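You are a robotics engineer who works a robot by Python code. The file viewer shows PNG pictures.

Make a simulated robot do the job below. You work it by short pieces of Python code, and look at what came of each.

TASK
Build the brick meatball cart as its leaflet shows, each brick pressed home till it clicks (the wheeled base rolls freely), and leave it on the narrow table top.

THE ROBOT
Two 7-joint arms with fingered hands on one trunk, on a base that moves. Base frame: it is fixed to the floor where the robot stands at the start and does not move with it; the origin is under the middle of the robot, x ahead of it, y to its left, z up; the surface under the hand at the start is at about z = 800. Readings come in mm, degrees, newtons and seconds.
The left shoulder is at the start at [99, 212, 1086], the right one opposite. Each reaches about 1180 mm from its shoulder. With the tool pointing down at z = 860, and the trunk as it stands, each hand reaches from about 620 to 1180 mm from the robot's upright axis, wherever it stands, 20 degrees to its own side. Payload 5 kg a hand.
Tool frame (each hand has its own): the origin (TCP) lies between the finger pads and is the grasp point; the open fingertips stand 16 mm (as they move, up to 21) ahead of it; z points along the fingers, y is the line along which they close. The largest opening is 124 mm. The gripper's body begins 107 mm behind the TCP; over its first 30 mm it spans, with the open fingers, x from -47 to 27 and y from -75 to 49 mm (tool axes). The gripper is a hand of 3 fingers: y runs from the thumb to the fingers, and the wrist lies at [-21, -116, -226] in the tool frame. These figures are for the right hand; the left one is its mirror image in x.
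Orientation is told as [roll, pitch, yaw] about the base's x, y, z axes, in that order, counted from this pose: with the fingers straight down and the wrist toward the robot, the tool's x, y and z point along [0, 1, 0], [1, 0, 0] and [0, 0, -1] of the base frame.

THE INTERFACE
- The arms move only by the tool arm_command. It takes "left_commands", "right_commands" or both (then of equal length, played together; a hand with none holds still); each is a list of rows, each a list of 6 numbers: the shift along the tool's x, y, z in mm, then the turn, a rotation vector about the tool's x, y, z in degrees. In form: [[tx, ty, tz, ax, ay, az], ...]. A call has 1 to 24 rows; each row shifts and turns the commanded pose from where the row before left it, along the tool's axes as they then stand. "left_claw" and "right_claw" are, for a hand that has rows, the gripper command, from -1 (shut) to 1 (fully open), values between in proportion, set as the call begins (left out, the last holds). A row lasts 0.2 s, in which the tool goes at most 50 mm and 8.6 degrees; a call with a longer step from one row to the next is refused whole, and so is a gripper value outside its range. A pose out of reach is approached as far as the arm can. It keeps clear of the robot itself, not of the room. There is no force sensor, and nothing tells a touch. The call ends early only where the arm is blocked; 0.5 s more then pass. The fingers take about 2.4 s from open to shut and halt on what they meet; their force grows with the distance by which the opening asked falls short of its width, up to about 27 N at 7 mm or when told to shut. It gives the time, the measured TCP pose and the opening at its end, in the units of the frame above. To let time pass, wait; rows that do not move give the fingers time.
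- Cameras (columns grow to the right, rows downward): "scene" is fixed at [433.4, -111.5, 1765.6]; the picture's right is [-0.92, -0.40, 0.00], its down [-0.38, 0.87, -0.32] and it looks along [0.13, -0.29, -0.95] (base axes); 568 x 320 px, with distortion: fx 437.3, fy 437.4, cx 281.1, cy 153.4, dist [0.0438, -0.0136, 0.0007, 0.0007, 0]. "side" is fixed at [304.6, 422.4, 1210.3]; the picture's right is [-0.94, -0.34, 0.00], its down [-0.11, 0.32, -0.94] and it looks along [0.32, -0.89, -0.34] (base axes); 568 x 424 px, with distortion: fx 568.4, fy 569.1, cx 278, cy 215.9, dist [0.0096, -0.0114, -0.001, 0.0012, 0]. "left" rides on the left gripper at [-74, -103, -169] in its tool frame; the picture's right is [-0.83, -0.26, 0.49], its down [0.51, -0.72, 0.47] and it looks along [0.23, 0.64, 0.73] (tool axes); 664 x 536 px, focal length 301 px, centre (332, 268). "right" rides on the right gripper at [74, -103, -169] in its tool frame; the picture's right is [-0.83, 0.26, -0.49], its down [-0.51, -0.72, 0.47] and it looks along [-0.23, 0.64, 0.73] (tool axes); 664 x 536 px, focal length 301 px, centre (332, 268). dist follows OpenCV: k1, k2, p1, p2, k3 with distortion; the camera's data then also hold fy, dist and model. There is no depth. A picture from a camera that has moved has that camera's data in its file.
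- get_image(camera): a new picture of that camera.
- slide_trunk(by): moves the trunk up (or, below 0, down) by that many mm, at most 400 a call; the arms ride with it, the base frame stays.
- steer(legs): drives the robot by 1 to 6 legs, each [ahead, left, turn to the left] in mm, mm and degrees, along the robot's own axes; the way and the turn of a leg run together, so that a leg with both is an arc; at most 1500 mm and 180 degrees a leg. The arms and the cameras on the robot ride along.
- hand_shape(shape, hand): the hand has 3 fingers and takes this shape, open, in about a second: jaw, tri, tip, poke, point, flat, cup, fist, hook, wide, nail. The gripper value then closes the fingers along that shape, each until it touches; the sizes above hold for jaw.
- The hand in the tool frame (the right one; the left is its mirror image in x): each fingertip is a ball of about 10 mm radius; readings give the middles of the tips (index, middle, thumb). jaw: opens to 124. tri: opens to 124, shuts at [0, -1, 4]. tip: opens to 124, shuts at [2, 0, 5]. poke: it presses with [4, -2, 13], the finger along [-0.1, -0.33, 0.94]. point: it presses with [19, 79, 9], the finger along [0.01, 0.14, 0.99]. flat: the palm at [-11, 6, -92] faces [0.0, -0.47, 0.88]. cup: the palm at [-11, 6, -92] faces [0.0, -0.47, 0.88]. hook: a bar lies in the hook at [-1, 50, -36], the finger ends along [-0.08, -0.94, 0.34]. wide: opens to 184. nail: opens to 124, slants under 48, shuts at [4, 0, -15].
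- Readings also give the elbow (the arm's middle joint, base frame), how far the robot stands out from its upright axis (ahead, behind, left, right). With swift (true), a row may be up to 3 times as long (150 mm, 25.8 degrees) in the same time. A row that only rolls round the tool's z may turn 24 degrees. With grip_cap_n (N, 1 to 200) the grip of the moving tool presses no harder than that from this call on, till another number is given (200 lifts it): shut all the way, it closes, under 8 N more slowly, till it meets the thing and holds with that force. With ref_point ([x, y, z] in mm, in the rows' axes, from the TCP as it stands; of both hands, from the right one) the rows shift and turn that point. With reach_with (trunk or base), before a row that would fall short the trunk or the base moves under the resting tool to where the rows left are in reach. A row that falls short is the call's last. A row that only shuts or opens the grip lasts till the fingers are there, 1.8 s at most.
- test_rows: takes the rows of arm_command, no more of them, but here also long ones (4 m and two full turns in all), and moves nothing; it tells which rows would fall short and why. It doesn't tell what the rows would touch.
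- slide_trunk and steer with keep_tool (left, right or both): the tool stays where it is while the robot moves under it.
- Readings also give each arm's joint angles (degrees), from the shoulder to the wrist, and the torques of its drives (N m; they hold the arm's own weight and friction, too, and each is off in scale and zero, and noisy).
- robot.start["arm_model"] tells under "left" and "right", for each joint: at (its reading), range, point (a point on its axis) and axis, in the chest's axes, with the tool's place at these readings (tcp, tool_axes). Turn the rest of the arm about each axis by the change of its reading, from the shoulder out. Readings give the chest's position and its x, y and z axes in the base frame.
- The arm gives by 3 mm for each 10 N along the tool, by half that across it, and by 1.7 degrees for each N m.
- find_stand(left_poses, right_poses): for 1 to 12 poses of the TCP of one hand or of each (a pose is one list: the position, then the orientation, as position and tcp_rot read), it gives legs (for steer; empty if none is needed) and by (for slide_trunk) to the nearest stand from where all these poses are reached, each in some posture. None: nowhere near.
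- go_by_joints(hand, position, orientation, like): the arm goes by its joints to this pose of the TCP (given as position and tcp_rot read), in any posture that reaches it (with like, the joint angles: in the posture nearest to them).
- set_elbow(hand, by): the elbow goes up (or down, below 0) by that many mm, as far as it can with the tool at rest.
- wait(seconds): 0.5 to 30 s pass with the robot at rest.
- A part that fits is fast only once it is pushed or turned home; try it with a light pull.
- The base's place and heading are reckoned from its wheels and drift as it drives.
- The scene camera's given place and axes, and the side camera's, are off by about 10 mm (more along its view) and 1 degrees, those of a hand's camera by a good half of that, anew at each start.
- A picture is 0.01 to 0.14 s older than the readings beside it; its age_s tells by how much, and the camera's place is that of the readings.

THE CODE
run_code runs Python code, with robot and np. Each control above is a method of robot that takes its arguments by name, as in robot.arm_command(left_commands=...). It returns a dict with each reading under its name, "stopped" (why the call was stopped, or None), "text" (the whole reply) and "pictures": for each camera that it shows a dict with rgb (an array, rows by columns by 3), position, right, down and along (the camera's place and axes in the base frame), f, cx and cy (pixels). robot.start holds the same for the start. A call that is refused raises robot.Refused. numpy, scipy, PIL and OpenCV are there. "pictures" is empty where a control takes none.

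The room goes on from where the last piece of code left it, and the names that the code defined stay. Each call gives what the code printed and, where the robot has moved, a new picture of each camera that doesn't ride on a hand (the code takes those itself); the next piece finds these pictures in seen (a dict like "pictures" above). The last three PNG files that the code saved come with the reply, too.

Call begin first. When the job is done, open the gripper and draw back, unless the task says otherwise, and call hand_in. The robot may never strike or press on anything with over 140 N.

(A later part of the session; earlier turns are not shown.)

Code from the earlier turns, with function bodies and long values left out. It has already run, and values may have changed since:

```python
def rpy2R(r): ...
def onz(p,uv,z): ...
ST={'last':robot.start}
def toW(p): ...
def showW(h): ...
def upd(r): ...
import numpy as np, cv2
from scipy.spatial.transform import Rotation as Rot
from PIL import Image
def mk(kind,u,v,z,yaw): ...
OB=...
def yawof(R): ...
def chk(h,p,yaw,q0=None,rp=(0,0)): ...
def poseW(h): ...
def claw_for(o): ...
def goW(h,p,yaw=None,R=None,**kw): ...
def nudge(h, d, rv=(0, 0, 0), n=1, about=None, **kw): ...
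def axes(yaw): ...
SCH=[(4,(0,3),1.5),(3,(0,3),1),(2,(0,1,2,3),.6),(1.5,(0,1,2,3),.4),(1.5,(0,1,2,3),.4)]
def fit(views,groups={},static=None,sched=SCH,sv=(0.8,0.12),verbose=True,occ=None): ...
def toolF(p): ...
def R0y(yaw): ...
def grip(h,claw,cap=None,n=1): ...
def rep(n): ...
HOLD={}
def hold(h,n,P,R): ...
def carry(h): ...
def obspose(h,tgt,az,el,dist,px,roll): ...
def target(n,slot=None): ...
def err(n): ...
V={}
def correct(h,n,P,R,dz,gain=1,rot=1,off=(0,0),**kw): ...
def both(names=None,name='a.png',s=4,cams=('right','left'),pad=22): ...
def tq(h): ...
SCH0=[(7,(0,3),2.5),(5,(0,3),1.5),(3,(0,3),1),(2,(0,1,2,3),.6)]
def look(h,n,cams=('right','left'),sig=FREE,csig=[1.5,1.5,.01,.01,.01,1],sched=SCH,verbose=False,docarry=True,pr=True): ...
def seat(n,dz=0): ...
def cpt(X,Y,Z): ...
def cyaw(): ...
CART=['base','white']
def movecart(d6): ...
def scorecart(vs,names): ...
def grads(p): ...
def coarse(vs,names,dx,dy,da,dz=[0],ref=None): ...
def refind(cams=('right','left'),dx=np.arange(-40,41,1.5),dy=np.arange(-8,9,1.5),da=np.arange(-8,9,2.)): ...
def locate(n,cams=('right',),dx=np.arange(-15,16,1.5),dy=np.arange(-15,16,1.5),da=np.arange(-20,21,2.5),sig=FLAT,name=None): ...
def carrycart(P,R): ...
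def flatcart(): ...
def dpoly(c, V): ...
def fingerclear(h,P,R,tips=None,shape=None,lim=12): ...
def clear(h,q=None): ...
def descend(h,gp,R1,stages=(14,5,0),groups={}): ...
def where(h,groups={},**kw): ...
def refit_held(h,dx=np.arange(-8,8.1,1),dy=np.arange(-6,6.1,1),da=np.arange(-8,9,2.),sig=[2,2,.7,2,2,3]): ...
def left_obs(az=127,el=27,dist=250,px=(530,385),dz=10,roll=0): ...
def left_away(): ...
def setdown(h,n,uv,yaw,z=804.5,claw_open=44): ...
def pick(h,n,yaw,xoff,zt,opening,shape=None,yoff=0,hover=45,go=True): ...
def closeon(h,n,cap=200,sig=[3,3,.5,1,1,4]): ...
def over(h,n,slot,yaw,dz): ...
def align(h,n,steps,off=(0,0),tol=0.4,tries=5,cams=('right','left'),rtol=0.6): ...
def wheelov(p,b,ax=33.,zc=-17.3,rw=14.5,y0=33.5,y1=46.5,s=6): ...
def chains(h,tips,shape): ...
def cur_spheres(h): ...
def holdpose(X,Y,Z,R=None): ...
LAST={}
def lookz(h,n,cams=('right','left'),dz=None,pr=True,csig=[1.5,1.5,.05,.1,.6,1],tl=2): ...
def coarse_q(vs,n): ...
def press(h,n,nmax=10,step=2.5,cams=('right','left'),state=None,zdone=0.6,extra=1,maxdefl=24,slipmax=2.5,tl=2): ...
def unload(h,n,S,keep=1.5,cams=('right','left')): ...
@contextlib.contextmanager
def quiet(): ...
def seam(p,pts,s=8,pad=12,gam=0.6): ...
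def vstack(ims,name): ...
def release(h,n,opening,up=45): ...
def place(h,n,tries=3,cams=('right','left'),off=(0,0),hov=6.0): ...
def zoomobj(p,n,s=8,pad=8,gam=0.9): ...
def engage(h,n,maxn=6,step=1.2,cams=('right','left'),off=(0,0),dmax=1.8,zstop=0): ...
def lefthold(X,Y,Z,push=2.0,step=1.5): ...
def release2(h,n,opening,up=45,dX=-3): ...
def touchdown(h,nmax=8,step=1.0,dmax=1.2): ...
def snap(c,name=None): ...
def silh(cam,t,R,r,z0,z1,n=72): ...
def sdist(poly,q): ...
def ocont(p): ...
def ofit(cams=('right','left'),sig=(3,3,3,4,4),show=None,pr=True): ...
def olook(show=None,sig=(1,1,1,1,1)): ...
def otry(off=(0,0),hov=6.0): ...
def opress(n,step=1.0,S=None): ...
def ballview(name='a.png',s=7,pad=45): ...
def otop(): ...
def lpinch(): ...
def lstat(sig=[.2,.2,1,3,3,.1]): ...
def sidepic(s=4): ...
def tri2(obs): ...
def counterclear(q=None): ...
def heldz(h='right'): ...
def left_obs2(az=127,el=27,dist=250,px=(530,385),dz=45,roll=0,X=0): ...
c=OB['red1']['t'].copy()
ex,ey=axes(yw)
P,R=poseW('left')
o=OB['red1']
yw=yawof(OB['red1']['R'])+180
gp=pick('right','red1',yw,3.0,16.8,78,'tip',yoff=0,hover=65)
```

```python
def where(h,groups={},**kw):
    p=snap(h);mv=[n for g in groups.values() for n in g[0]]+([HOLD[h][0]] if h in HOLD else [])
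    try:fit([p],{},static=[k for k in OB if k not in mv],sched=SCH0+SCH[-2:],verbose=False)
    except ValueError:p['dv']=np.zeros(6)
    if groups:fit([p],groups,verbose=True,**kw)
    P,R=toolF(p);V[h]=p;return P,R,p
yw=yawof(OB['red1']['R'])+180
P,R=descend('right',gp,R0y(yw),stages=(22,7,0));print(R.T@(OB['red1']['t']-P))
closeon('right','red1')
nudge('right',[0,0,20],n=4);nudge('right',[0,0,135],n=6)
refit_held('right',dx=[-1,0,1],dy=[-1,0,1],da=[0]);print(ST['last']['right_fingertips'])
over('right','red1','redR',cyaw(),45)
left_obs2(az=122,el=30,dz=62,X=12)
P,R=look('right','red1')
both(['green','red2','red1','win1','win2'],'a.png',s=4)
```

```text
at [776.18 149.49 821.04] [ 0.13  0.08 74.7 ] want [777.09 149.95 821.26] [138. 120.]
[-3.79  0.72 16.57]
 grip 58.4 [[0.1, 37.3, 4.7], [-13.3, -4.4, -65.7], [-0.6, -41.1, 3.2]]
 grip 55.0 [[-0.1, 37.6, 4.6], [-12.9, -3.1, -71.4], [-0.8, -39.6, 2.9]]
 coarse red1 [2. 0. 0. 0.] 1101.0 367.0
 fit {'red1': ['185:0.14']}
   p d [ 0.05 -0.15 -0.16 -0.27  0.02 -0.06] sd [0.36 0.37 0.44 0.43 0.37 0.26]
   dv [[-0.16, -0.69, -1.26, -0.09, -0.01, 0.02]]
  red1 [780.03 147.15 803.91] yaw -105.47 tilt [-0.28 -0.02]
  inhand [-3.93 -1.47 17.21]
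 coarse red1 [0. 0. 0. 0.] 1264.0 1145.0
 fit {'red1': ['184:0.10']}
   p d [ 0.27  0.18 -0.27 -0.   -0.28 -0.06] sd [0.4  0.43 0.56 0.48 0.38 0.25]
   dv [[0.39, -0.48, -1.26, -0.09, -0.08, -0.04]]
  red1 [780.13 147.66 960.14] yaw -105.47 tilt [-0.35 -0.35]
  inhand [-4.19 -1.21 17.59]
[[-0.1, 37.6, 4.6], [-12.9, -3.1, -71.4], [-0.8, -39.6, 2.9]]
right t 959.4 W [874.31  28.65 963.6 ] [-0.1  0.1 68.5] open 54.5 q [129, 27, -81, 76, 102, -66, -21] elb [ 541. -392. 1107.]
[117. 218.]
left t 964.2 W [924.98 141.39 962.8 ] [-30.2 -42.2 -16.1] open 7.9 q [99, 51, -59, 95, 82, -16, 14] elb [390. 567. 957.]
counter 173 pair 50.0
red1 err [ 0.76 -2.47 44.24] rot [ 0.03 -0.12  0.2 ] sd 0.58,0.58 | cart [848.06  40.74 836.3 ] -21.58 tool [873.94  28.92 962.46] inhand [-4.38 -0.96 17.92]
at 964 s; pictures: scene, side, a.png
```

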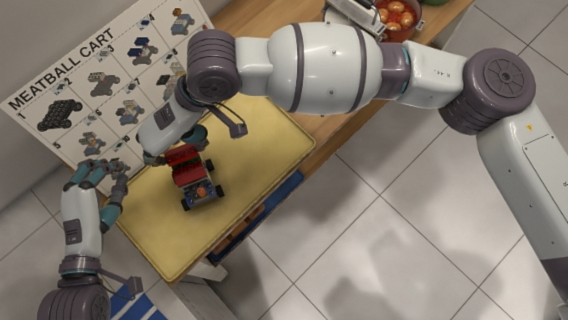

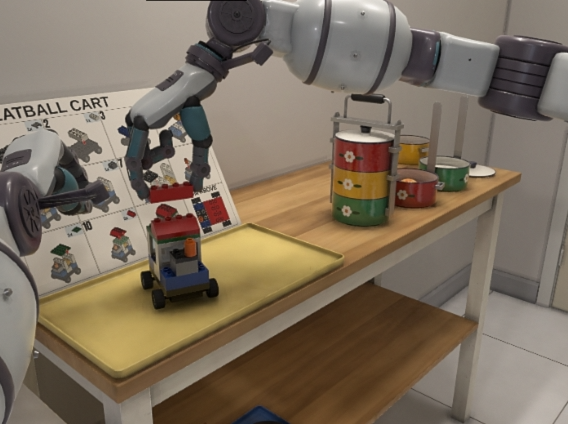

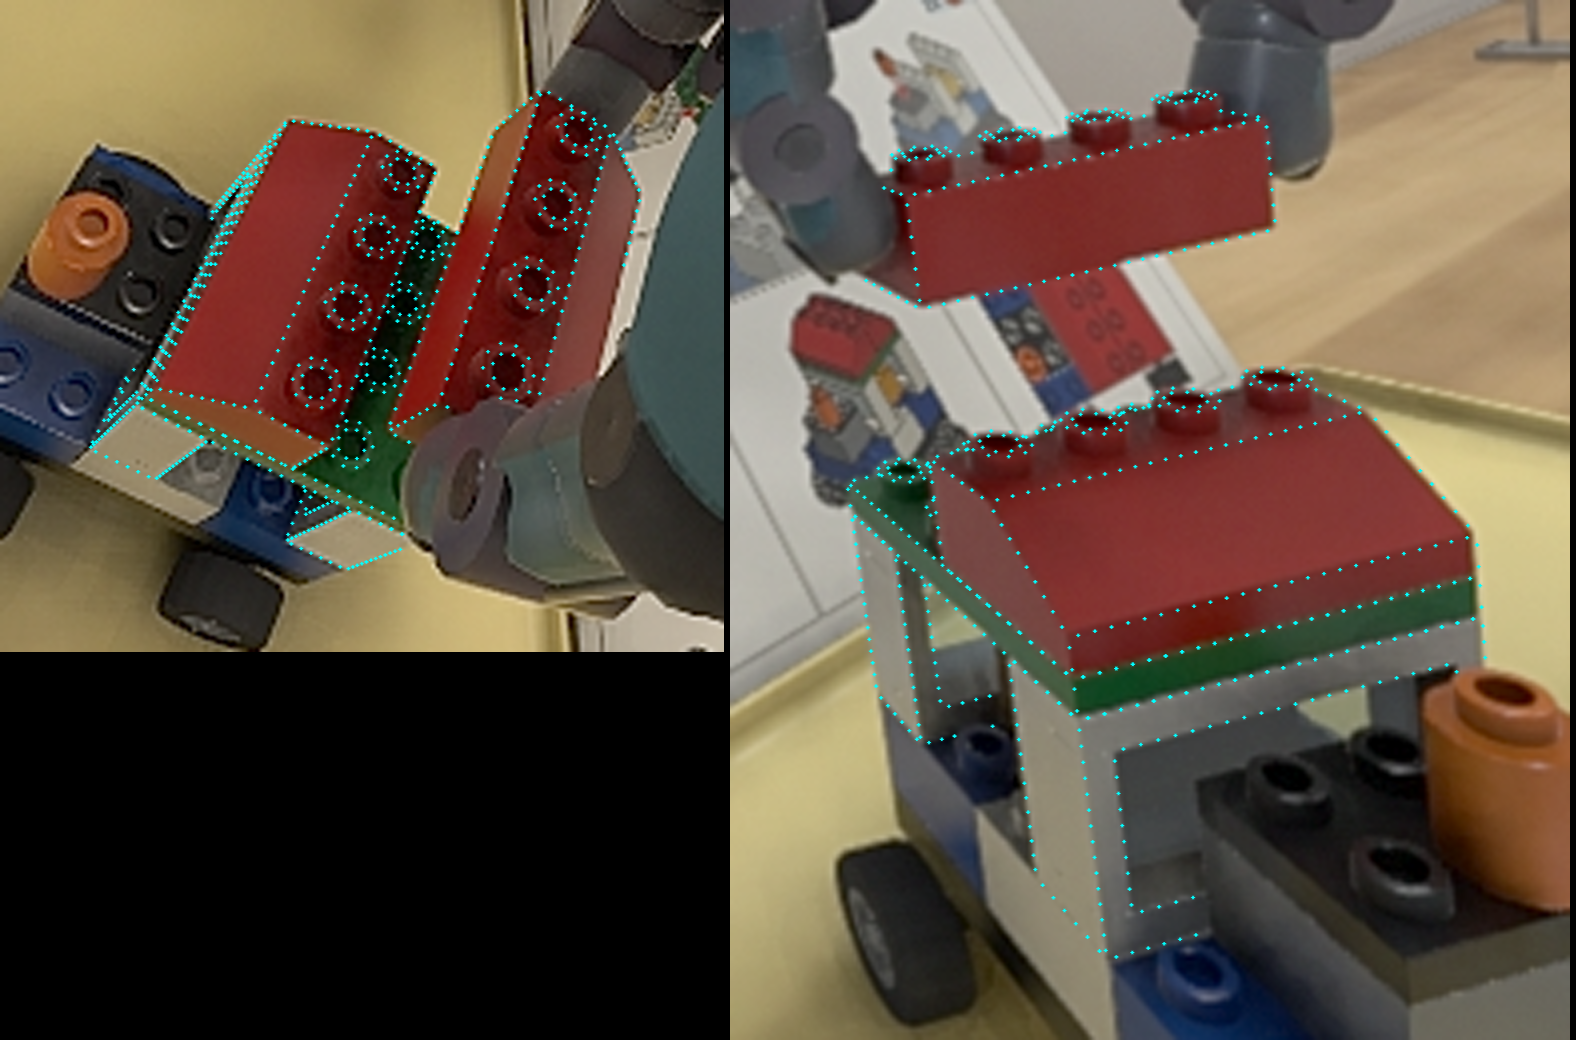

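```python
P,R=align('right','red1',[30,16,8.5],off=(2.5,0),tol=0.6,tries=2)
P,R=align('right','red1',[6.5],off=(0.25,0),tol=0.35,tries=7,rtol=0.6)
both(['green','red2','red1'],'a.png',s=5)
```

```text
red1 err [ 0.75 -2.46 44.23] rot [ 0.04 -0.11  0.2 ] sd 0.58,0.58 | cart [848.08  40.8  836.3 ] -21.57 tool [873.96  28.98 962.47] inhand [-4.38 -0.94 17.94]
red1 err [ 2.02  1.05 29.53] rot [ 0.25 -0.05  0.22] sd 0.58,0.58 | cart [847.69  41.16 836.3 ] -21.56 tool [875.89  31.96 948.01] inhand [-4.46 -0.75 18.18]
red1 err [ 3.11 -0.12 15.25] rot [ 0.18 -0.14  0.17] sd 0.58,0.57 | cart [847.88  41.41 836.3 ] -21.60 tool [876.62  30.69 933.83] inhand [-4.47 -0.7  18.28]
red1 err [2.68 0.17 8.61] rot [-0.06 -0.96  0.11] sd 0.58,0.57 | cart [847.77  41.21 836.3 ] -21.56 tool [876.11  31.11 927.08] inhand [-4.63 -0.82 18.18]
red1 err [2.67 0.16 8.62] rot [-0.05 -0.96  0.11] sd 0.58,0.57 | cart [847.76  41.19 836.3 ] -21.55 tool [876.11  31.09 927.07] inhand [-4.62 -0.83 18.16]
red1 err [ 0.31 -0.52  6.31] rot [ 0.38 -0.63  0.28] sd 0.59,0.57 | cart [847.72  41.19 836.3 ] -21.61 tool [873.54  31.03 925.02] inhand [-4.76 -0.64 18.37]
red1 err [0.65 0.4  7.35] rot [ 0.23 -0.58  0.22] sd 0.59,0.57 | cart [848.17  41.61 836.31] -21.59 tool [874.78  32.29 925.9 ] inhand [-4.69 -0.76 18.21]
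red1 err [ 0.38 -0.06  6.23] rot [ 0.39 -0.63  0.3 ] sd 0.59,0.57 | cart [847.22  41.72 836.31] -21.55 tool [873.32  32.01 924.91] inhand [-4.73 -0.64 18.35]
at 968 s; pictures: scene, side, a.png
```

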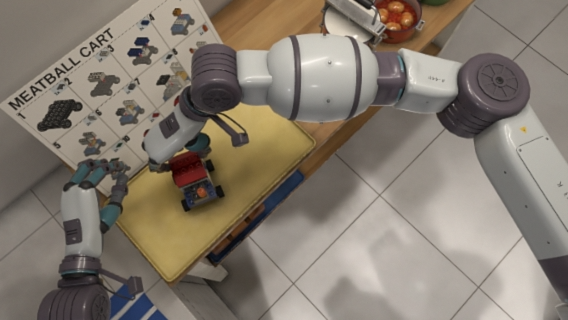

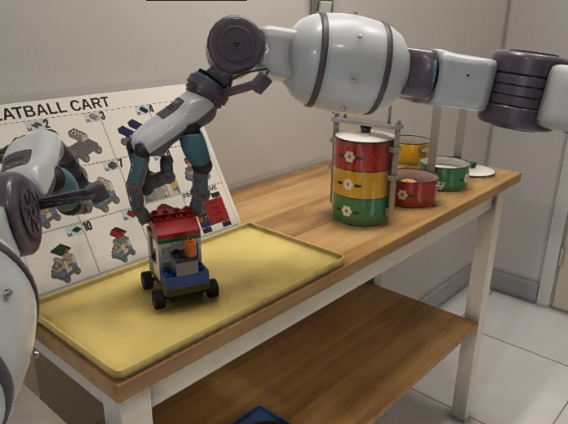

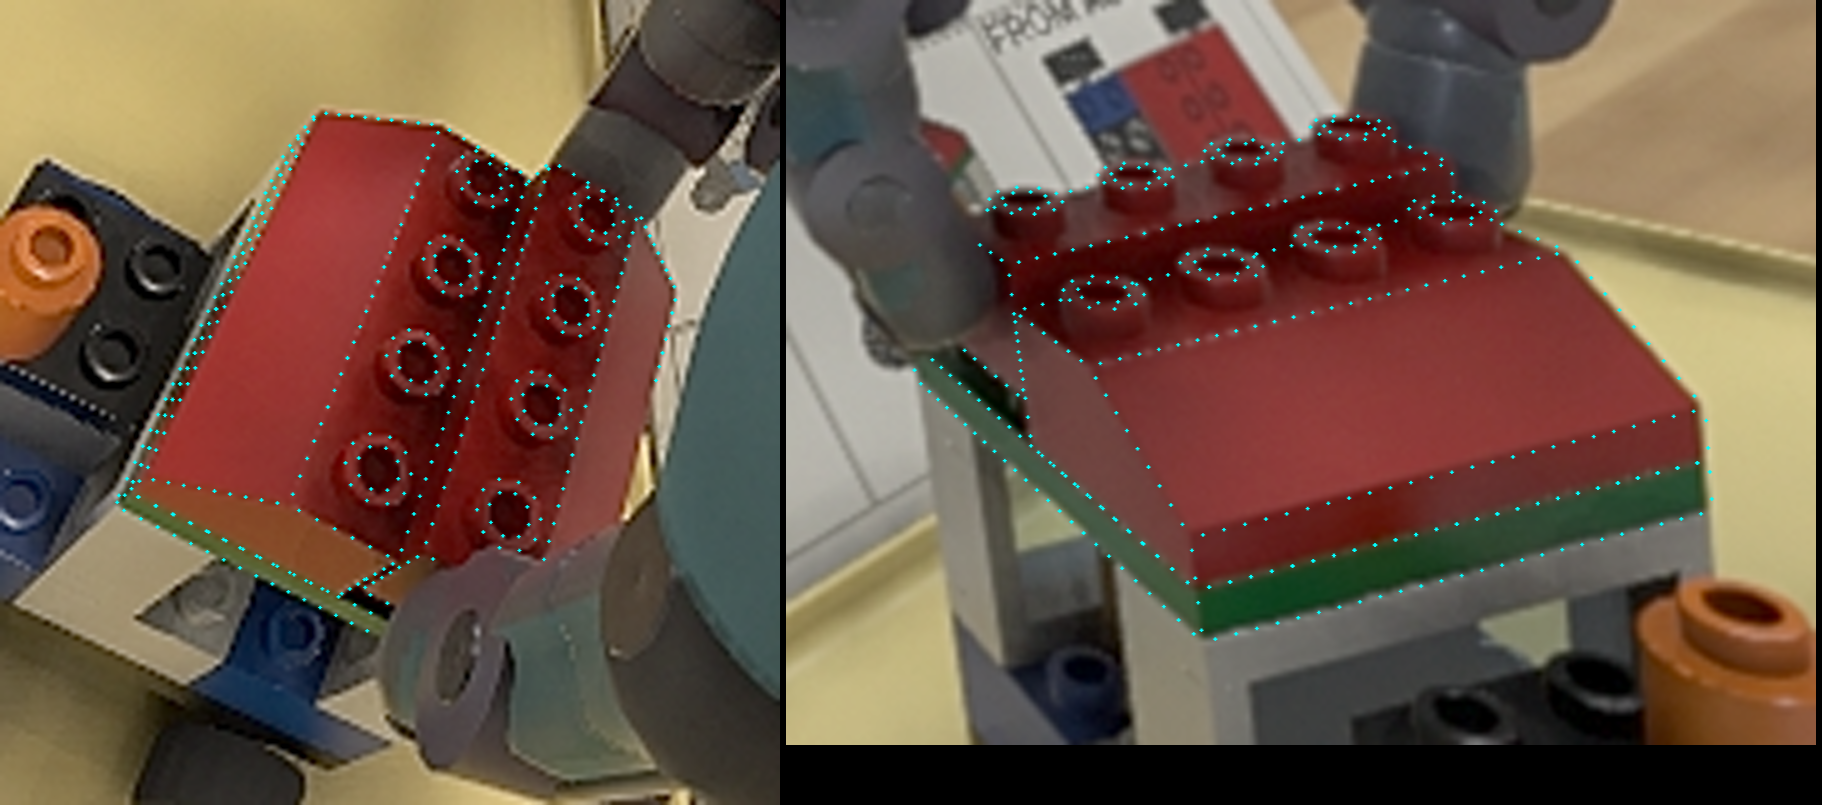

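```python
ok=place('right','red1',off=(0.1,0));print(ok)
both(['green','red2','red1'],'a.png',s=5)
```

```text
red1 err [1.01 0.3  5.81] rot [ 0.38 -0.51  0.28] sd 0.59,0.57 | cart [847.2   41.38 836.31] -21.59 tool [874.05  31.71 924.51] inhand [-4.71 -0.63 18.37]
red1 err [ 0.77 -0.65  4.29] rot [ 0.45 -0.62  0.27] sd 0.59,0.57 | cart [847.03  40.95 836.31] -21.58 tool [873.11  30.35 923.18] inhand [-4.83 -0.44 18.56]
red1 err [0.57 0.24 3.43] rot [ 0.51 -0.83  0.27] sd 0.59,0.57 | cart [846.76  41.56 836.31] -21.53 tool [873.12  32.05 921.92] inhand [-4.77 -0.62 18.17]
red1 err [0.54 0.27 3.38] rot [ 0.46 -0.94  0.32] sd 0.59,0.57 | cart [846.79  41.61 836.31] -21.57 tool [873.06  32.09 921.88] inhand [-4.83 -0.57 18.17]
  engaged: defl 2.0
  not captured
red1 err [ 0.37 -0.1   6.62] rot [ 0.35 -0.68  0.27] sd 0.59,0.57 | cart [847.36  41.32 836.31] -21.55 tool [873.51  31.64 925.2 ] inhand [-4.73 -0.75 18.25]
red1 err [0.51 0.17 6.3 ] rot [ 0.26 -0.65  0.19] sd 0.59,0.57 | cart [847.4   41.23 836.31] -21.50 tool [873.79  31.77 924.87] inhand [-4.74 -0.74 18.24]
red1 err [0.37 0.15 6.39] rot [ 0.36 -0.56  0.22] sd 0.59,0.57 | cart [847.35  41.23 836.31] -21.52 tool [873.63  31.76 924.95] inhand [-4.7  -0.72 18.23]
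red1 err [ 0.47 -0.27  4.11] rot [ 0.31 -0.78  0.25] sd 0.59,0.57 | cart [845.97  42.24 836.31] -21.65 tool [872.03  32.27 922.76] inhand [-4.8  -0.65 18.33]
red1 err [0.96 0.13 3.59] rot [-0.   -0.23  1.18] sd 0.59,0.57 | cart [845.83  42.37 836.31] -21.64 tool [872.09  32.41 922.47] inhand [-5.11 -0.34 18.56]
red1 err [ 0.93 -0.04  3.73] rot [-0.19 -0.34  1.15] sd 0.59,0.57 | cart [845.91  42.32 836.31] -21.64 tool [872.15  32.38 922.44] inhand [-5.12 -0.5  18.39]
red1 err [0.91 0.05 3.69] rot [-0.05 -0.15  1.26] sd 0.59,0.57 | cart [845.94  42.15 836.31] -21.55 tool [872.21  32.28 922.28] inhand [-5.1  -0.45 18.27]
  engaged: defl 2.1
  not captured
red1 err [0.8  0.19 3.73] rot [-0.25 -0.38  0.57] sd 0.59,0.57 | cart [845.66  40.99 836.32] -21.44 tool [872.22  31.33 922.75] inhand [-4.83 -0.48 18.69]
red1 err [ 0.37 -0.53  7.59] rot [-0.39 -0.7   0.36] sd 0.59,0.57 | cart [845.87  41.67 836.32] -21.42 tool [871.97  31.77 926.25] inhand [-4.73 -0.87 18.35]
red1 err [ 0.42 -0.3   6.37] rot [-0.17 -0.74  0.43] sd 0.59,0.57 | cart [846.11  41.63 836.32] -21.33 tool [872.24  31.83 925.15] inhand [-4.8  -0.71 18.47]
red1 err [ 0.47 -0.28  5.23] rot [-0.08 -0.67  0.47] sd 0.59,0.57 | cart [844.89  41.54 836.32] -21.45 tool [870.97  31.61 924.16] inhand [-4.85 -0.62 18.61]
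red1 err [0.87 0.59 3.95] rot [-0.27 -0.54  0.52] sd 0.59,0.57 | cart [845.09  41.39 836.32] -21.48 tool [871.95  32.19 922.78] inhand [-4.8  -0.7  18.51]
red1 err [0.44 0.12 3.51] rot [-0.   -0.83  0.16] sd 0.59,0.57 | cart [845.04  41.6  836.32] -21.20 tool [871.43  32.22 922.21] inhand [-4.71 -0.7  18.4 ]
red1 err [0.53 0.13 3.48] rot [-0.06 -0.91  0.13] sd 0.59,0.57 | cart [845.03  41.63 836.32] -21.21 tool [871.43  32.23 922.2 ] inhand [-4.78 -0.69 18.41]
  engaged: defl 1.9
  not captured
red1 err [1.07 0.02 5.24] rot [-0.18 -0.66 -0.05] sd 0.58,0.57 | cart [844.37  42.43 836.32] -21.09 tool [871.32  32.78 924.16] inhand [-4.76 -0.68 18.6 ]
red1 err [0.13 0.65 5.47] rot [-0.14 -0.61 -0.03] sd 0.59,0.57 | cart [844.01  42.32 836.32] -21.09 tool [870.4  33.6 924.3] inhand [-4.67 -0.72 18.52]
red1 err [0.2  0.41 7.57] rot [-0.32 -0.79 -0.14] sd 0.59,0.57 | cart [844.58  42.68 836.32] -21.06 tool [870.93  33.83 926.39] inhand [-4.73 -0.79 18.51]
red1 err [ 0.18 -0.42  6.45] rot [-0.15 -0.72 -0.03] sd 0.59,0.57 | cart [843.93  42.37 836.32] -21.01 tool [869.97  32.7  925.29] inhand [-4.71 -0.73 18.54]
red1 err [0.38 0.15 5.64] rot [-0.26 -0.59 -0.23] sd 0.59,0.57 | cart [844.29  42.75 836.32] -21.07 tool [870.81  33.55 924.43] inhand [-4.64 -0.81 18.48]
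False
at 980 s; pictures: scene, side, a.png
```

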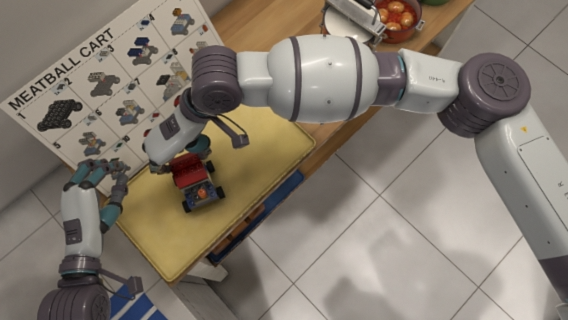

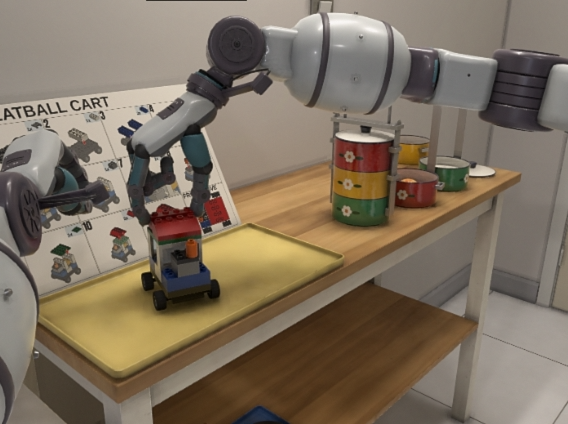

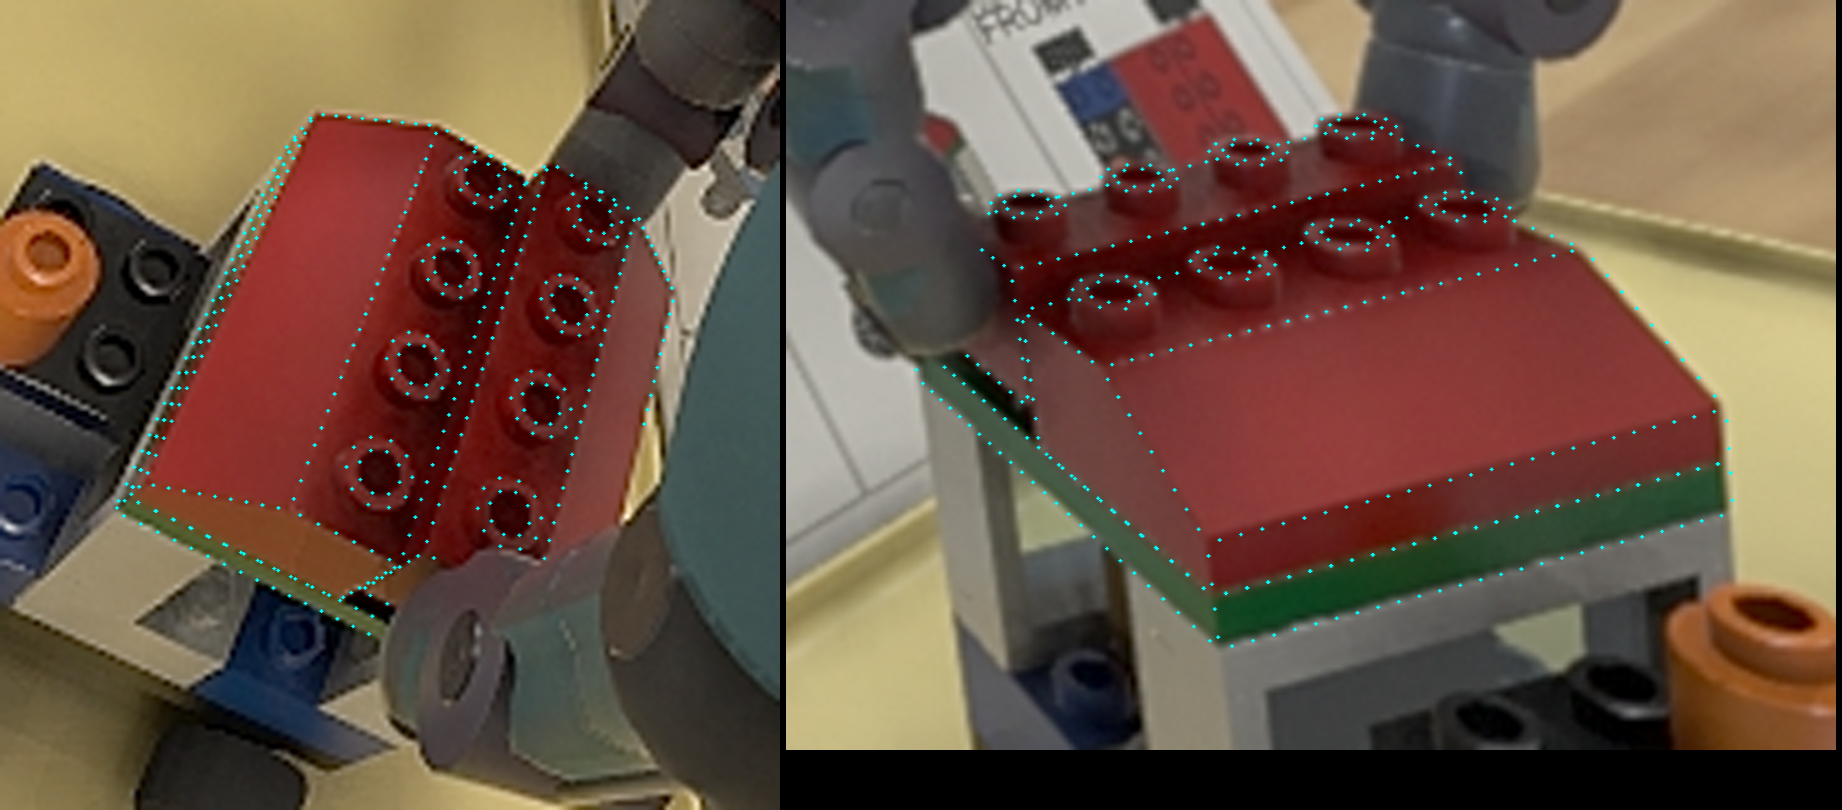

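```python
P,R=engage('right','red1',off=(0.45,0.15))
e,a=err('red1')
if e[2]<3.6 and abs(e[0]-0.5)<0.3 and abs(e[1]-0.15)<0.35:
    LAST['red1']=(e,np.zeros(3))
    S=press('right','red1',nmax=8,step=2.0,zdone=0.3,extra=1,maxdefl=13.5,slipmax=2.8)
both(['green','red2','red1'],'a.png',s=5)
```

```text
red1 err [ 0.2  -0.14  5.01] rot [-0.07 -0.   -0.67] sd 0.59,0.57 | cart [843.15  42.41 836.32] -21.01 tool [869.86  32.92 923.76] inhand [-4.2  -0.87 18.45]
red1 err [ 0.67 -0.29  3.94] rot [-0.09 -0.3  -0.98] sd 0.59,0.57 | cart [843.    43.01 836.32] -21.09 tool [870.18  33.19 922.82] inhand [-4.11 -0.95 18.58]
red1 err [0.55 0.22 3.46] rot [ 0.06 -0.85  0.13] sd 0.59,0.57 | cart [843.2   43.2  836.32] -21.81 tool [870.05  33.49 922.35] inhand [-4.32 -0.81 18.59]
red1 err [0.49 0.25 3.45] rot [ 0.1  -0.79  0.19] sd 0.59,0.57 | cart [843.18  43.17 836.32] -21.82 tool [870.04  33.51 922.24] inhand [-4.26 -0.84 18.49]
  engaged: defl 2.6
red1 z 3.24 xy [0.04 0.05] rot [ 0.06 -0.28 -0.04] sd 0.15 | cart [842.75  43.04 836.33] -21.87 tilt [0.07 0.11] tool [869.54  33.37 921.64] [-3.88 -1.06 18.1 ]
     defl 1.6 dtq -4.7 [[-0.1, 37.6, 4.6], [1.0, -40.8, 4.9]]
red1 z 3.09 xy [0.03 0.05] rot [ 0.17 -0.43 -0.04] sd 0.16 | cart [843.75  42.8  836.33] -21.81 tilt [0.07 0.12] tool [870.46  33.07 921.32] [-3.91 -0.97 17.94]
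     defl 3.3 dtq -8.4 [[-0.1, 37.6, 4.6], [1.9, -39.7, 2.8]]
red1 z 2.87 xy [0.02 0.05] rot [ 0.2  -0.96 -0.06] sd 0.15 | cart [844.08  42.63 836.33] -21.80 tilt [0.08 0.13] tool [870.59  33.04 920.74] [-4.11 -1.06 17.59]
     defl 4.7 dtq -12.3 [[-0.1, 37.6, 4.6], [1.9, -39.7, 2.8]]
red1 z 2.88 xy [0.03 0.05] rot [ 0.23 -1.15 -0.04] sd 0.16 | cart [843.98  42.31 836.34] -21.83 tilt [0.09 0.13] tool [870.29  32.58 920.82] [-4.25 -0.88 17.66]
     defl 6.8 dtq -13.3 [[-0.1, 37.6, 4.6], [1.9, -39.7, 2.8]]
red1 z 2.84 xy [0.02 0.04] rot [ 0.31 -1.51 -0.04] sd 0.16 | cart [843.38  41.64 836.34] -21.82 tilt [0.1  0.13] tool [869.61  31.96 920.54] [-4.33 -0.91 17.43]
     defl 8.5 dtq -16.9 [[-0.1, 37.6, 4.6], [1.9, -39.7, 2.8]]
red1 z 2.71 xy [0.03 0.04] rot [ 0.23 -1.61 -0.06] sd 0.16 | cart [843.26  42.38 836.34] -21.84 tilt [0.1  0.14] tool [869.52  32.77 920.05] [-4.33 -0.99 17.07]
     defl 10.0 dtq -20.0 [[-0.1, 37.6, 4.6], [-0.6, -40.2, 3.1]]
red1 z 0.39 xy [0.03 0.03] rot [ 0.25 -1.25 -0.07] sd 0.17 | cart [843.4   42.49 836.34] -21.77 tilt [0.1  0.15] tool [869.76  32.96 917.73] [-4.3  -1.05 17.06]
     defl 9.7 dtq -19.2 [[-0.1, 37.6, 4.6], [-0.6, -40.2, 3.1]]
red1 z 0.27 xy [0.03 0.03] rot [ 0.29 -1.05 -0.06] sd 0.17 | cart [842.96  42.77 836.34] -21.80 tilt [0.09 0.16] tool [869.34  33.24 917.44] [-4.35 -1.07 16.88]
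     defl 11.4 dtq -24.1 [[-0.1, 37.6, 4.6], [-0.6, -40.2, 3.1]]
at 986 s; pictures: scene, side, a.png
```

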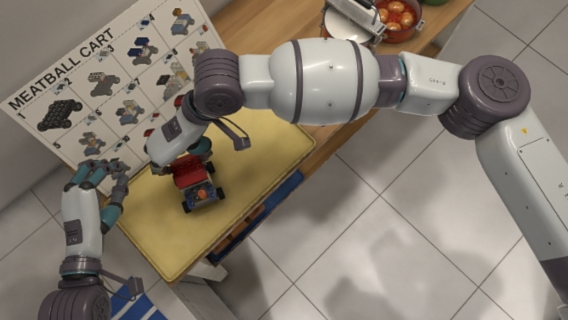

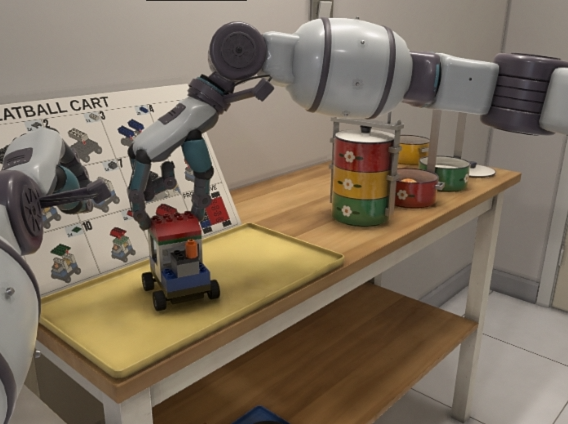

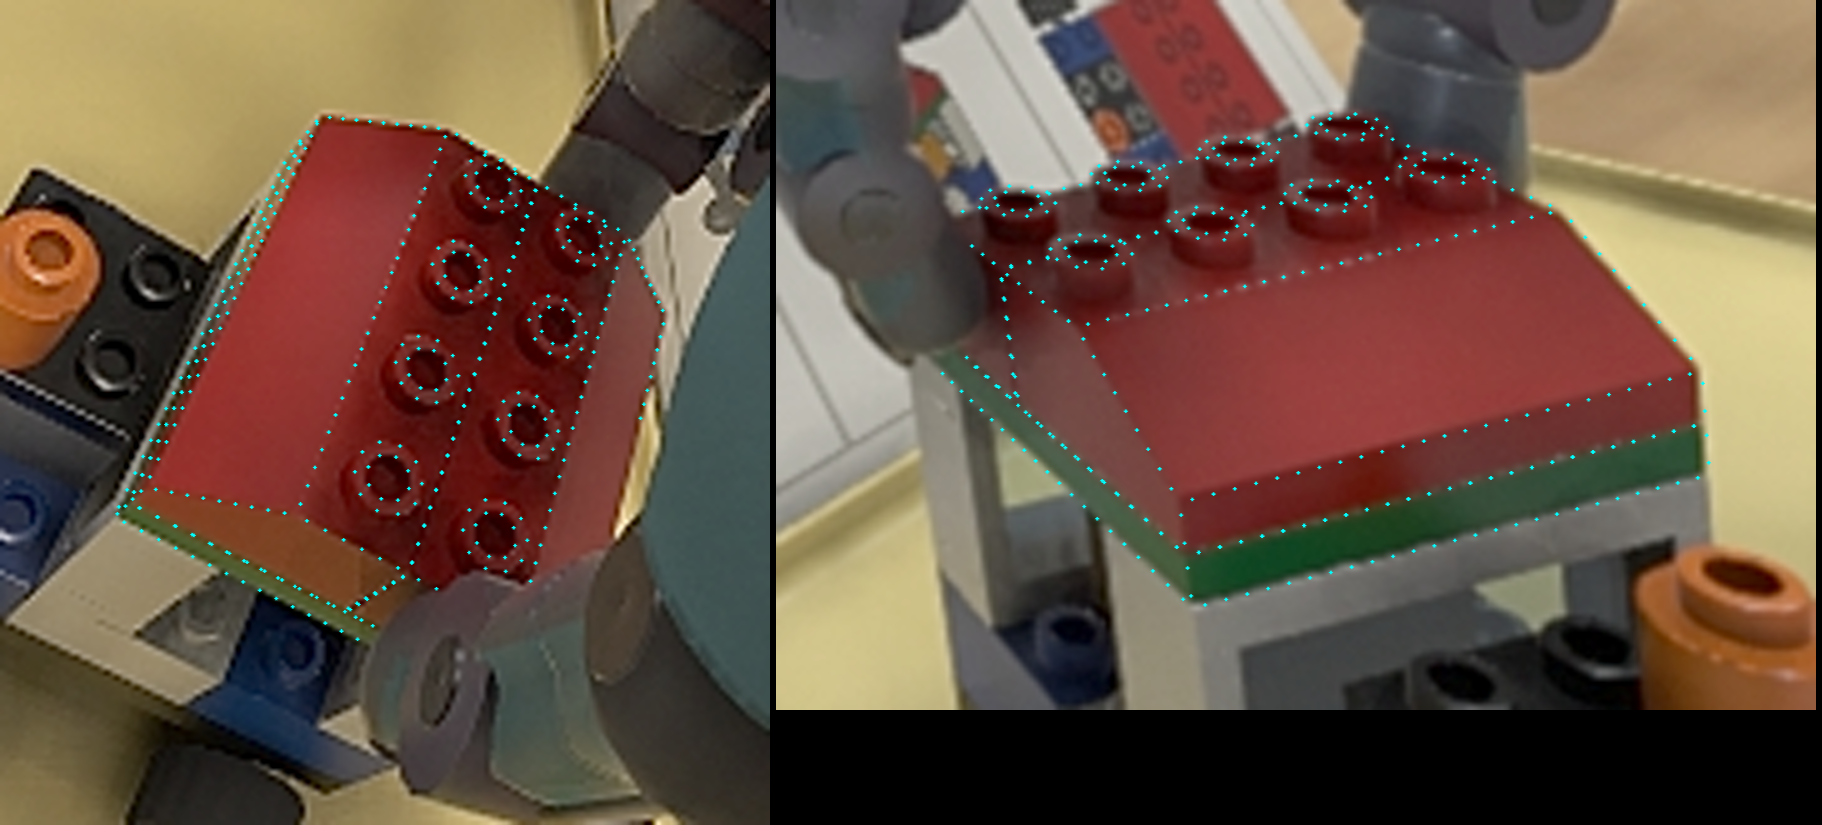

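```python
S=press('right','red1',nmax=2,step=1.8,state=S,zdone=0.3,extra=9,maxdefl=16,slipmax=2.8)
S['pre']=2.6
unload('right','red1',S)
release('right','red1',80,up=50)
Image.fromarray(seam(V['left'],[(-16,32,57.6),(48,32,57.6),(-16,-32,57.6),(24,-32,88)],s=8,pad=15)).save('b.png')
both(CART,'a.png',s=3)
```

```text
red1 z 0.31 xy [0.04 0.02] rot [ 0.22 -1.   -0.06] sd 0.17 | cart [842.45  42.49 836.35] -21.79 tilt [0.09 0.17] tool [868.74  32.81 917.49] [-4.4 -0.9 16.9]
     defl 13.2 dtq -25.6 [[-0.1, 37.6, 4.6], [-0.6, -40.2, 3.1]]
red1 z -0.04 xy [0.05 0.02] rot [ 0.24  0.4  -0.05] sd 0.17 | cart [842.92  42.63 836.35] -21.73 tilt [0.09 0.18] tool [869.46  32.81 917.08] [-4.15 -0.87 16.83]
     defl 14.6 dtq -29.3 [[-0.1, 37.6, 4.6], [-0.6, -40.2, 3.1]]
red1 z -0.04 xy [0.06 0.02] rot [ 0.17  0.14 -0.04] sd 0.17 | cart [842.96  43.64 836.36] -21.72 tilt [0.08 0.18] tool [869.62  33.99 918.16] [-4.2  -0.97 17.89]
 grip 78.8 [[0.6, 49.3, 4.6], [-13.3, -4.9, -59.1], [0.6, -51.4, 4.6]]
red1 err [ 0.6   0.11 -0.22] rot [ 0.12 -0.43  0.34] sd 0.59,0.58 | cart [843.98  42.77 836.3 ] -21.76 tool [870.44  33.57 966.49]
at 991 s; pictures: scene, side, b.png, a.png
```

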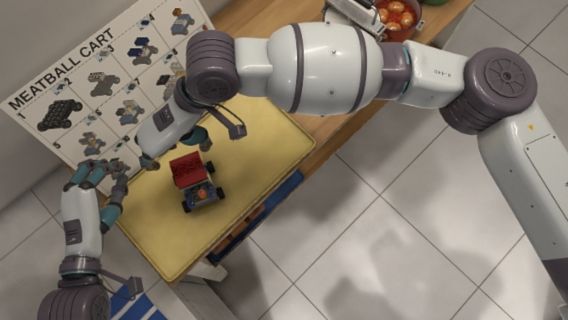

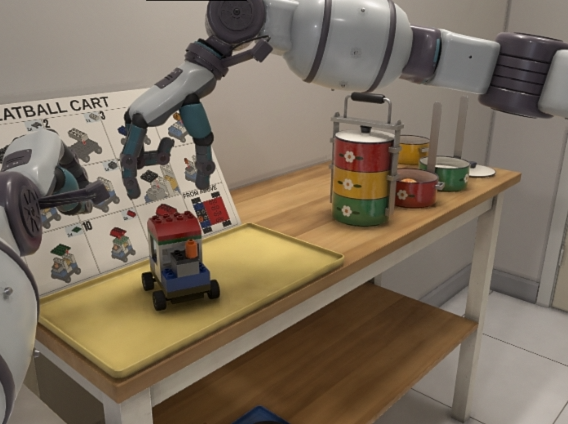

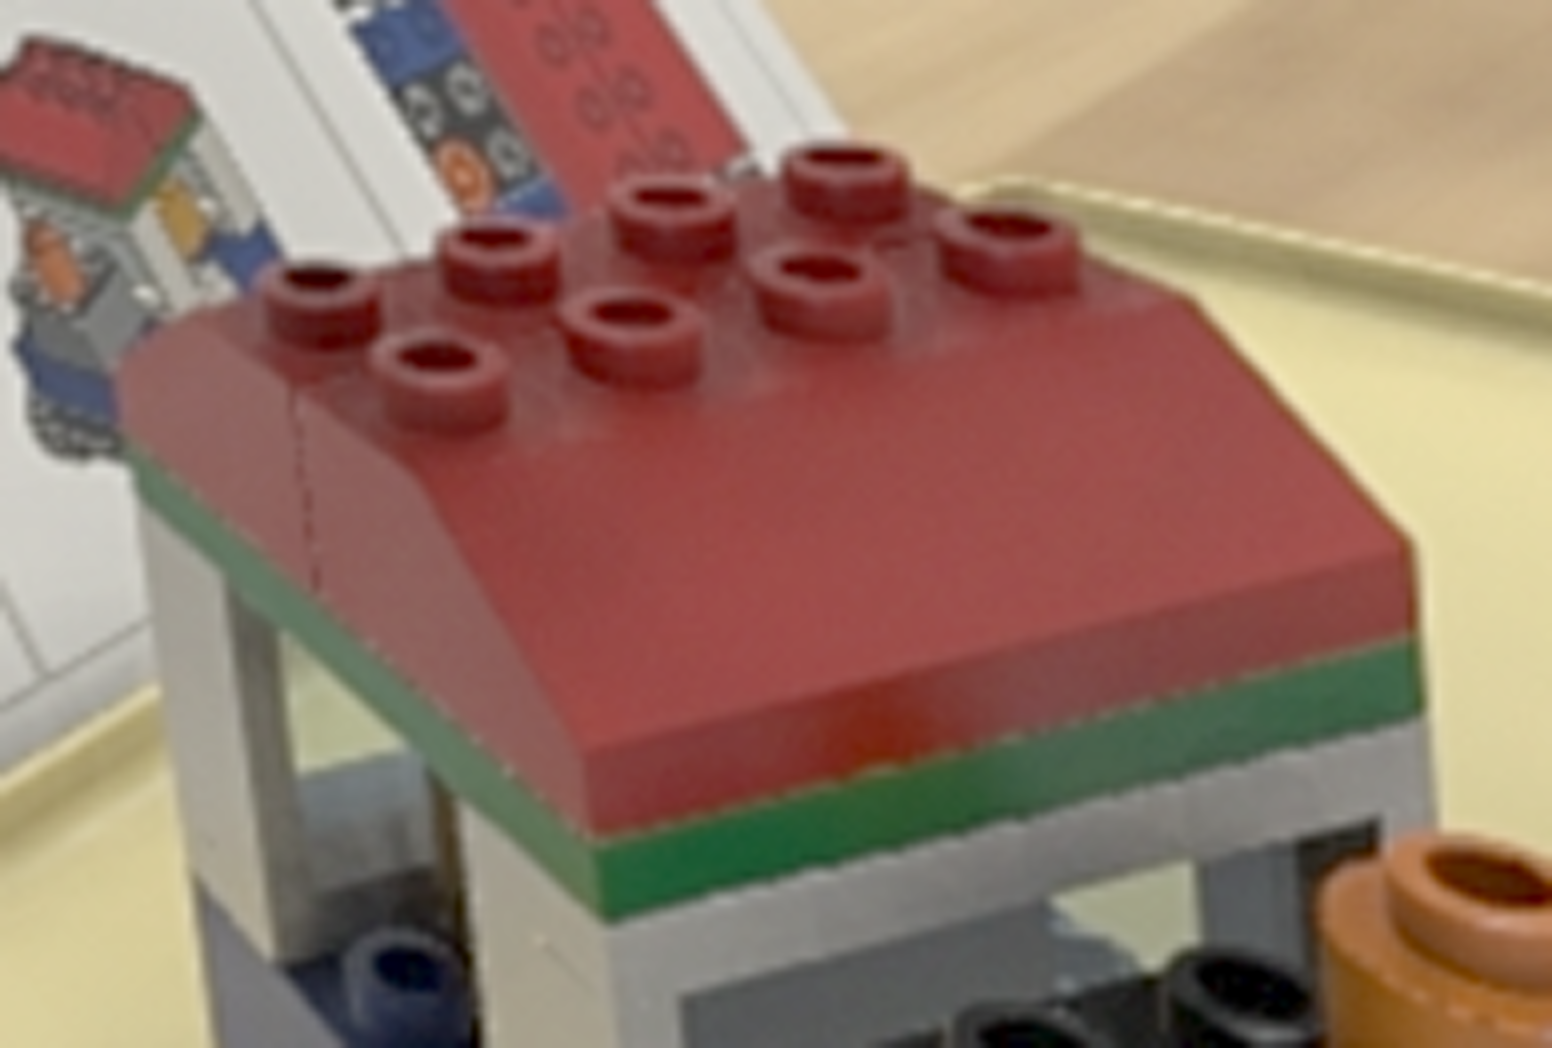

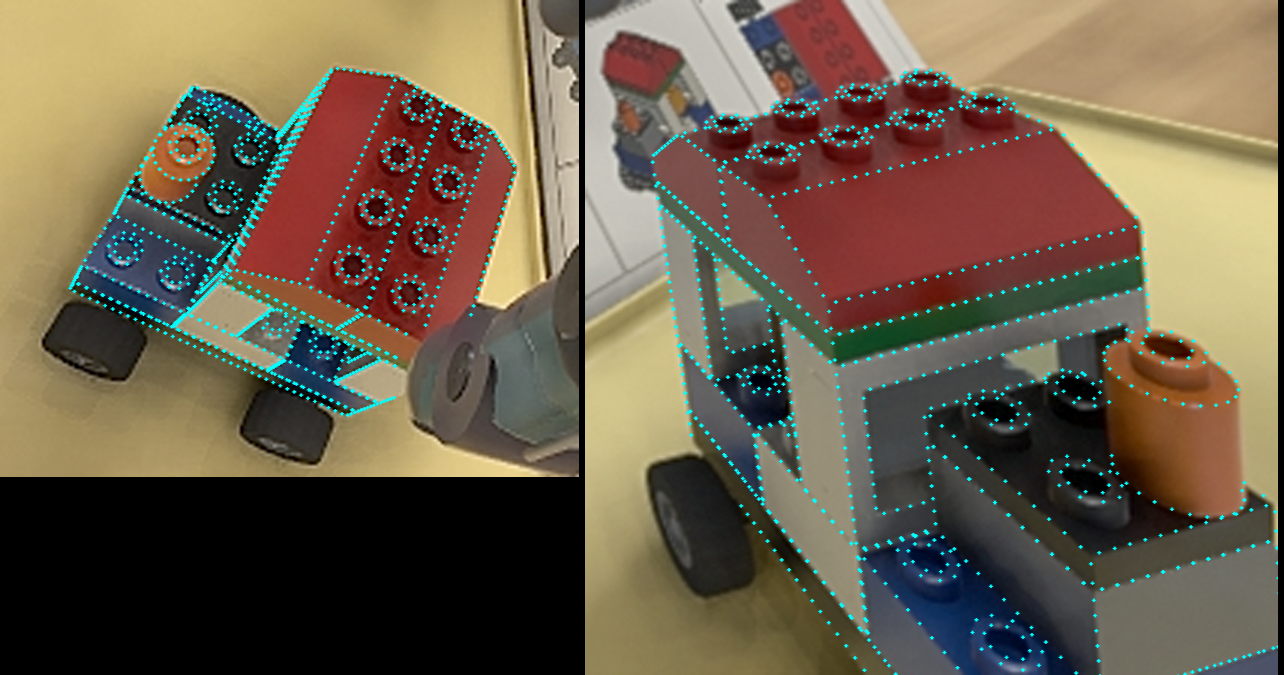

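```python
q0=ST['last']['right_joint angles']
for p_,y in [([985,-300,910],0),([985,-300,910],-15),([985,-300,910],-28),([1010,-290,910],-15),([960,-295,910],-25),([930,-292,910],-25)]:
    q=chk('right',[880,-100,950],y,q0=q0) if False else q0
    chk('right',p_,y,q0=q0)
goW('right',[860,-60,1000],30);goW('right',[880,-180,1010],0);showW('right');print(clear('right'))
nudge('right',[0,0,0],rv=(-20,0,0),n=4);print(clear('right'));showW('right')
p=snap('right');V['robs']=p;Image.fromarray(p['rgb']).resize((1328,1072),Image.LANCZOS).save('a.png')
```

```text
right [985, -300, 910] 0 [120.  42. -73.  73.  63. -69.  31.] err 0.0 margin 46 elb [ 473. -504. 1057.] [-17. 164.]
right [985, -300, 910] -15 [121.  41. -75.  74.  56. -75.  49.] err 0.0 margin 40 elb [ 481. -495. 1064.] [ -3. 168.]
right [985, -300, 910] -28 [123.  39. -78.  73.  52. -81.  62.] err 0.0 margin 34 elb [ 491. -481. 1072.] [  9. 173.]
right [1010, -290, 910] -15 [121.  37. -75.  68.  56. -74.  47.] err 0.0 margin 41 elb [ 498. -470. 1065.] [ -6. 169.]
right [960, -295, 910] -25 [122.  42. -78.  79.  53. -81.  62.] err 0.0 margin 34 elb [ 477. -501. 1071.] [ 17. 174.]
right [930, -292, 910] -25 [122.  45. -79.  86.  53. -83.  65.] err 0.0 margin 32 elb [ 461. -521. 1073.] [ 32. 177.]
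right t 994.0 W [ 881.49 -180.41 1012.4 ] [-0.1  0.4  0.1] open 79.8 q [142, 44, -93, 93, 73, -73, 52] elb [ 454. -512. 1178.]
[131. 288.]
[164. 292.]
right t 995.2 W [ 880.33 -181.   1011.6 ] [-20.    0.1  -0. ] open 79.8 q [147, 36, -100, 92, 66, -84, 50] elb [ 483. -462. 1211.]
at 995 s; pictures: scene, side, a.png
```

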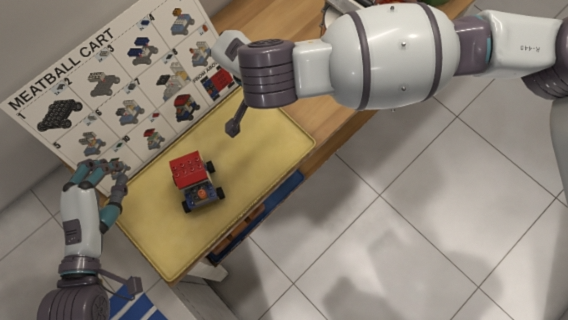

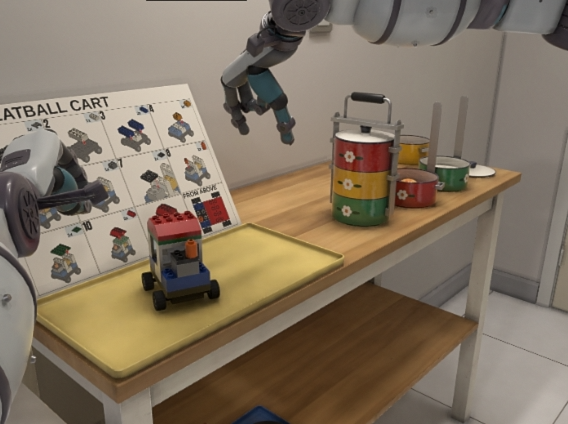

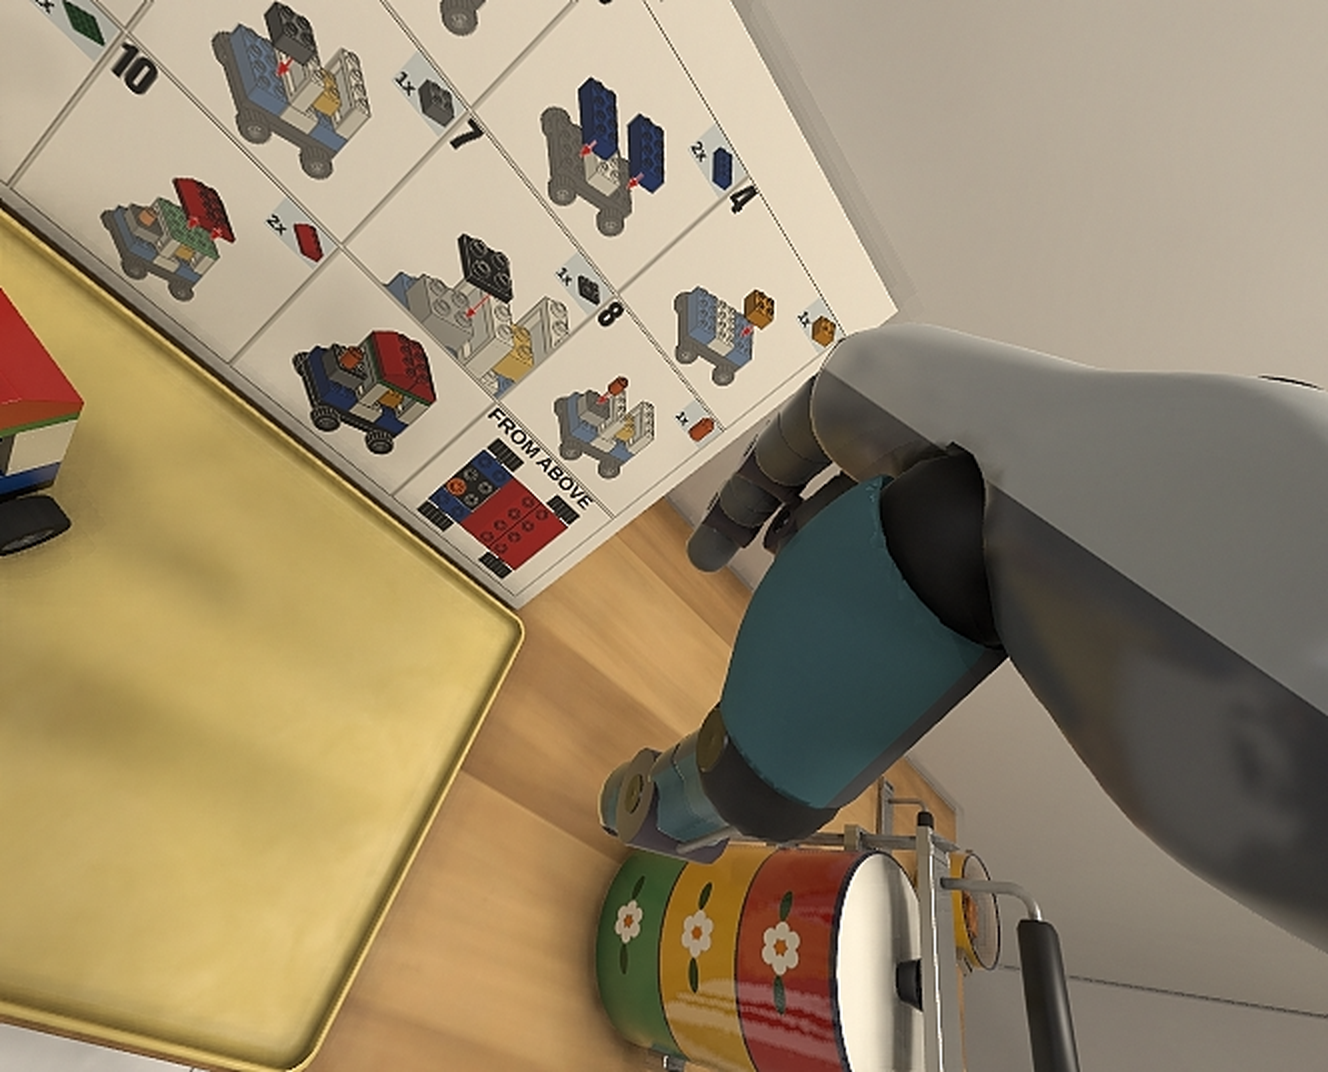

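```python
p=V['robs']
for uv in [(660,497),(750,590),(523,632),(300,1070),(596,950),(640,855)]:print(uv,toW(onz(p,np.array(uv)/2.,800)).round())
RB=Rot.from_rotvec([0,np.radians(-15),0]).as_matrix()
Rd=R0y(-15)@RB
upd(robot.hand_shape(shape='jaw',hand='right'));grip('right',claw_for(80),200,2)
goW('right',[930,-240,1000],R=Rd);print(clear('right'));showW('right')
goW('right',[975,-305,975],R=Rd);print(clear('right'));showW('right')
goW('right',[975,-308,935],R=Rd);print(clear('right'));showW('right')
p=snap('right');Image.fromarray(p['rgb']).resize((1328,1072),Image.LANCZOS).save('a.png')
```

```text
(660, 497) [[1173. -297.  800.]]
(750, 590) [[1178. -453.  800.]]
(523, 632) [[ 971. -231.  800.]]
(300, 1070) [[ 736. -230.  800.]]
(596, 950) [[ 823. -382.  800.]]
(640, 855) [[ 887. -398.  800.]]
 grip 79.7 [[8.4, 49.6, 5.0], [-15.7, 49.4, 4.6], [0.6, -50.5, 4.1]]
[122. 282.]
right t 998.9 W [ 931.38 -239.49 1000.1 ] [-15.3   0.2 -14.6] open 81.1 q [143, 35, -100, 81, 65, -84, 56] elb [ 491. -459. 1202.]
[ 73. 259.]
right t 1000.1 W [ 973.38 -304.06  975.7 ] [-14.9   0.  -15.2] open 81.1 q [140, 36, -100, 73, 64, -78, 49] elb [ 492. -466. 1181.]
[ 45. 228.]
right t 1001.0 W [ 976.38 -310.93  935.4 ] [-15.    0.  -15.2] open 81.1 q [138, 37, -101, 73, 62, -76, 51] elb [ 496. -470. 1163.]
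at 1001 s; pictures: scene, side, a.png
```

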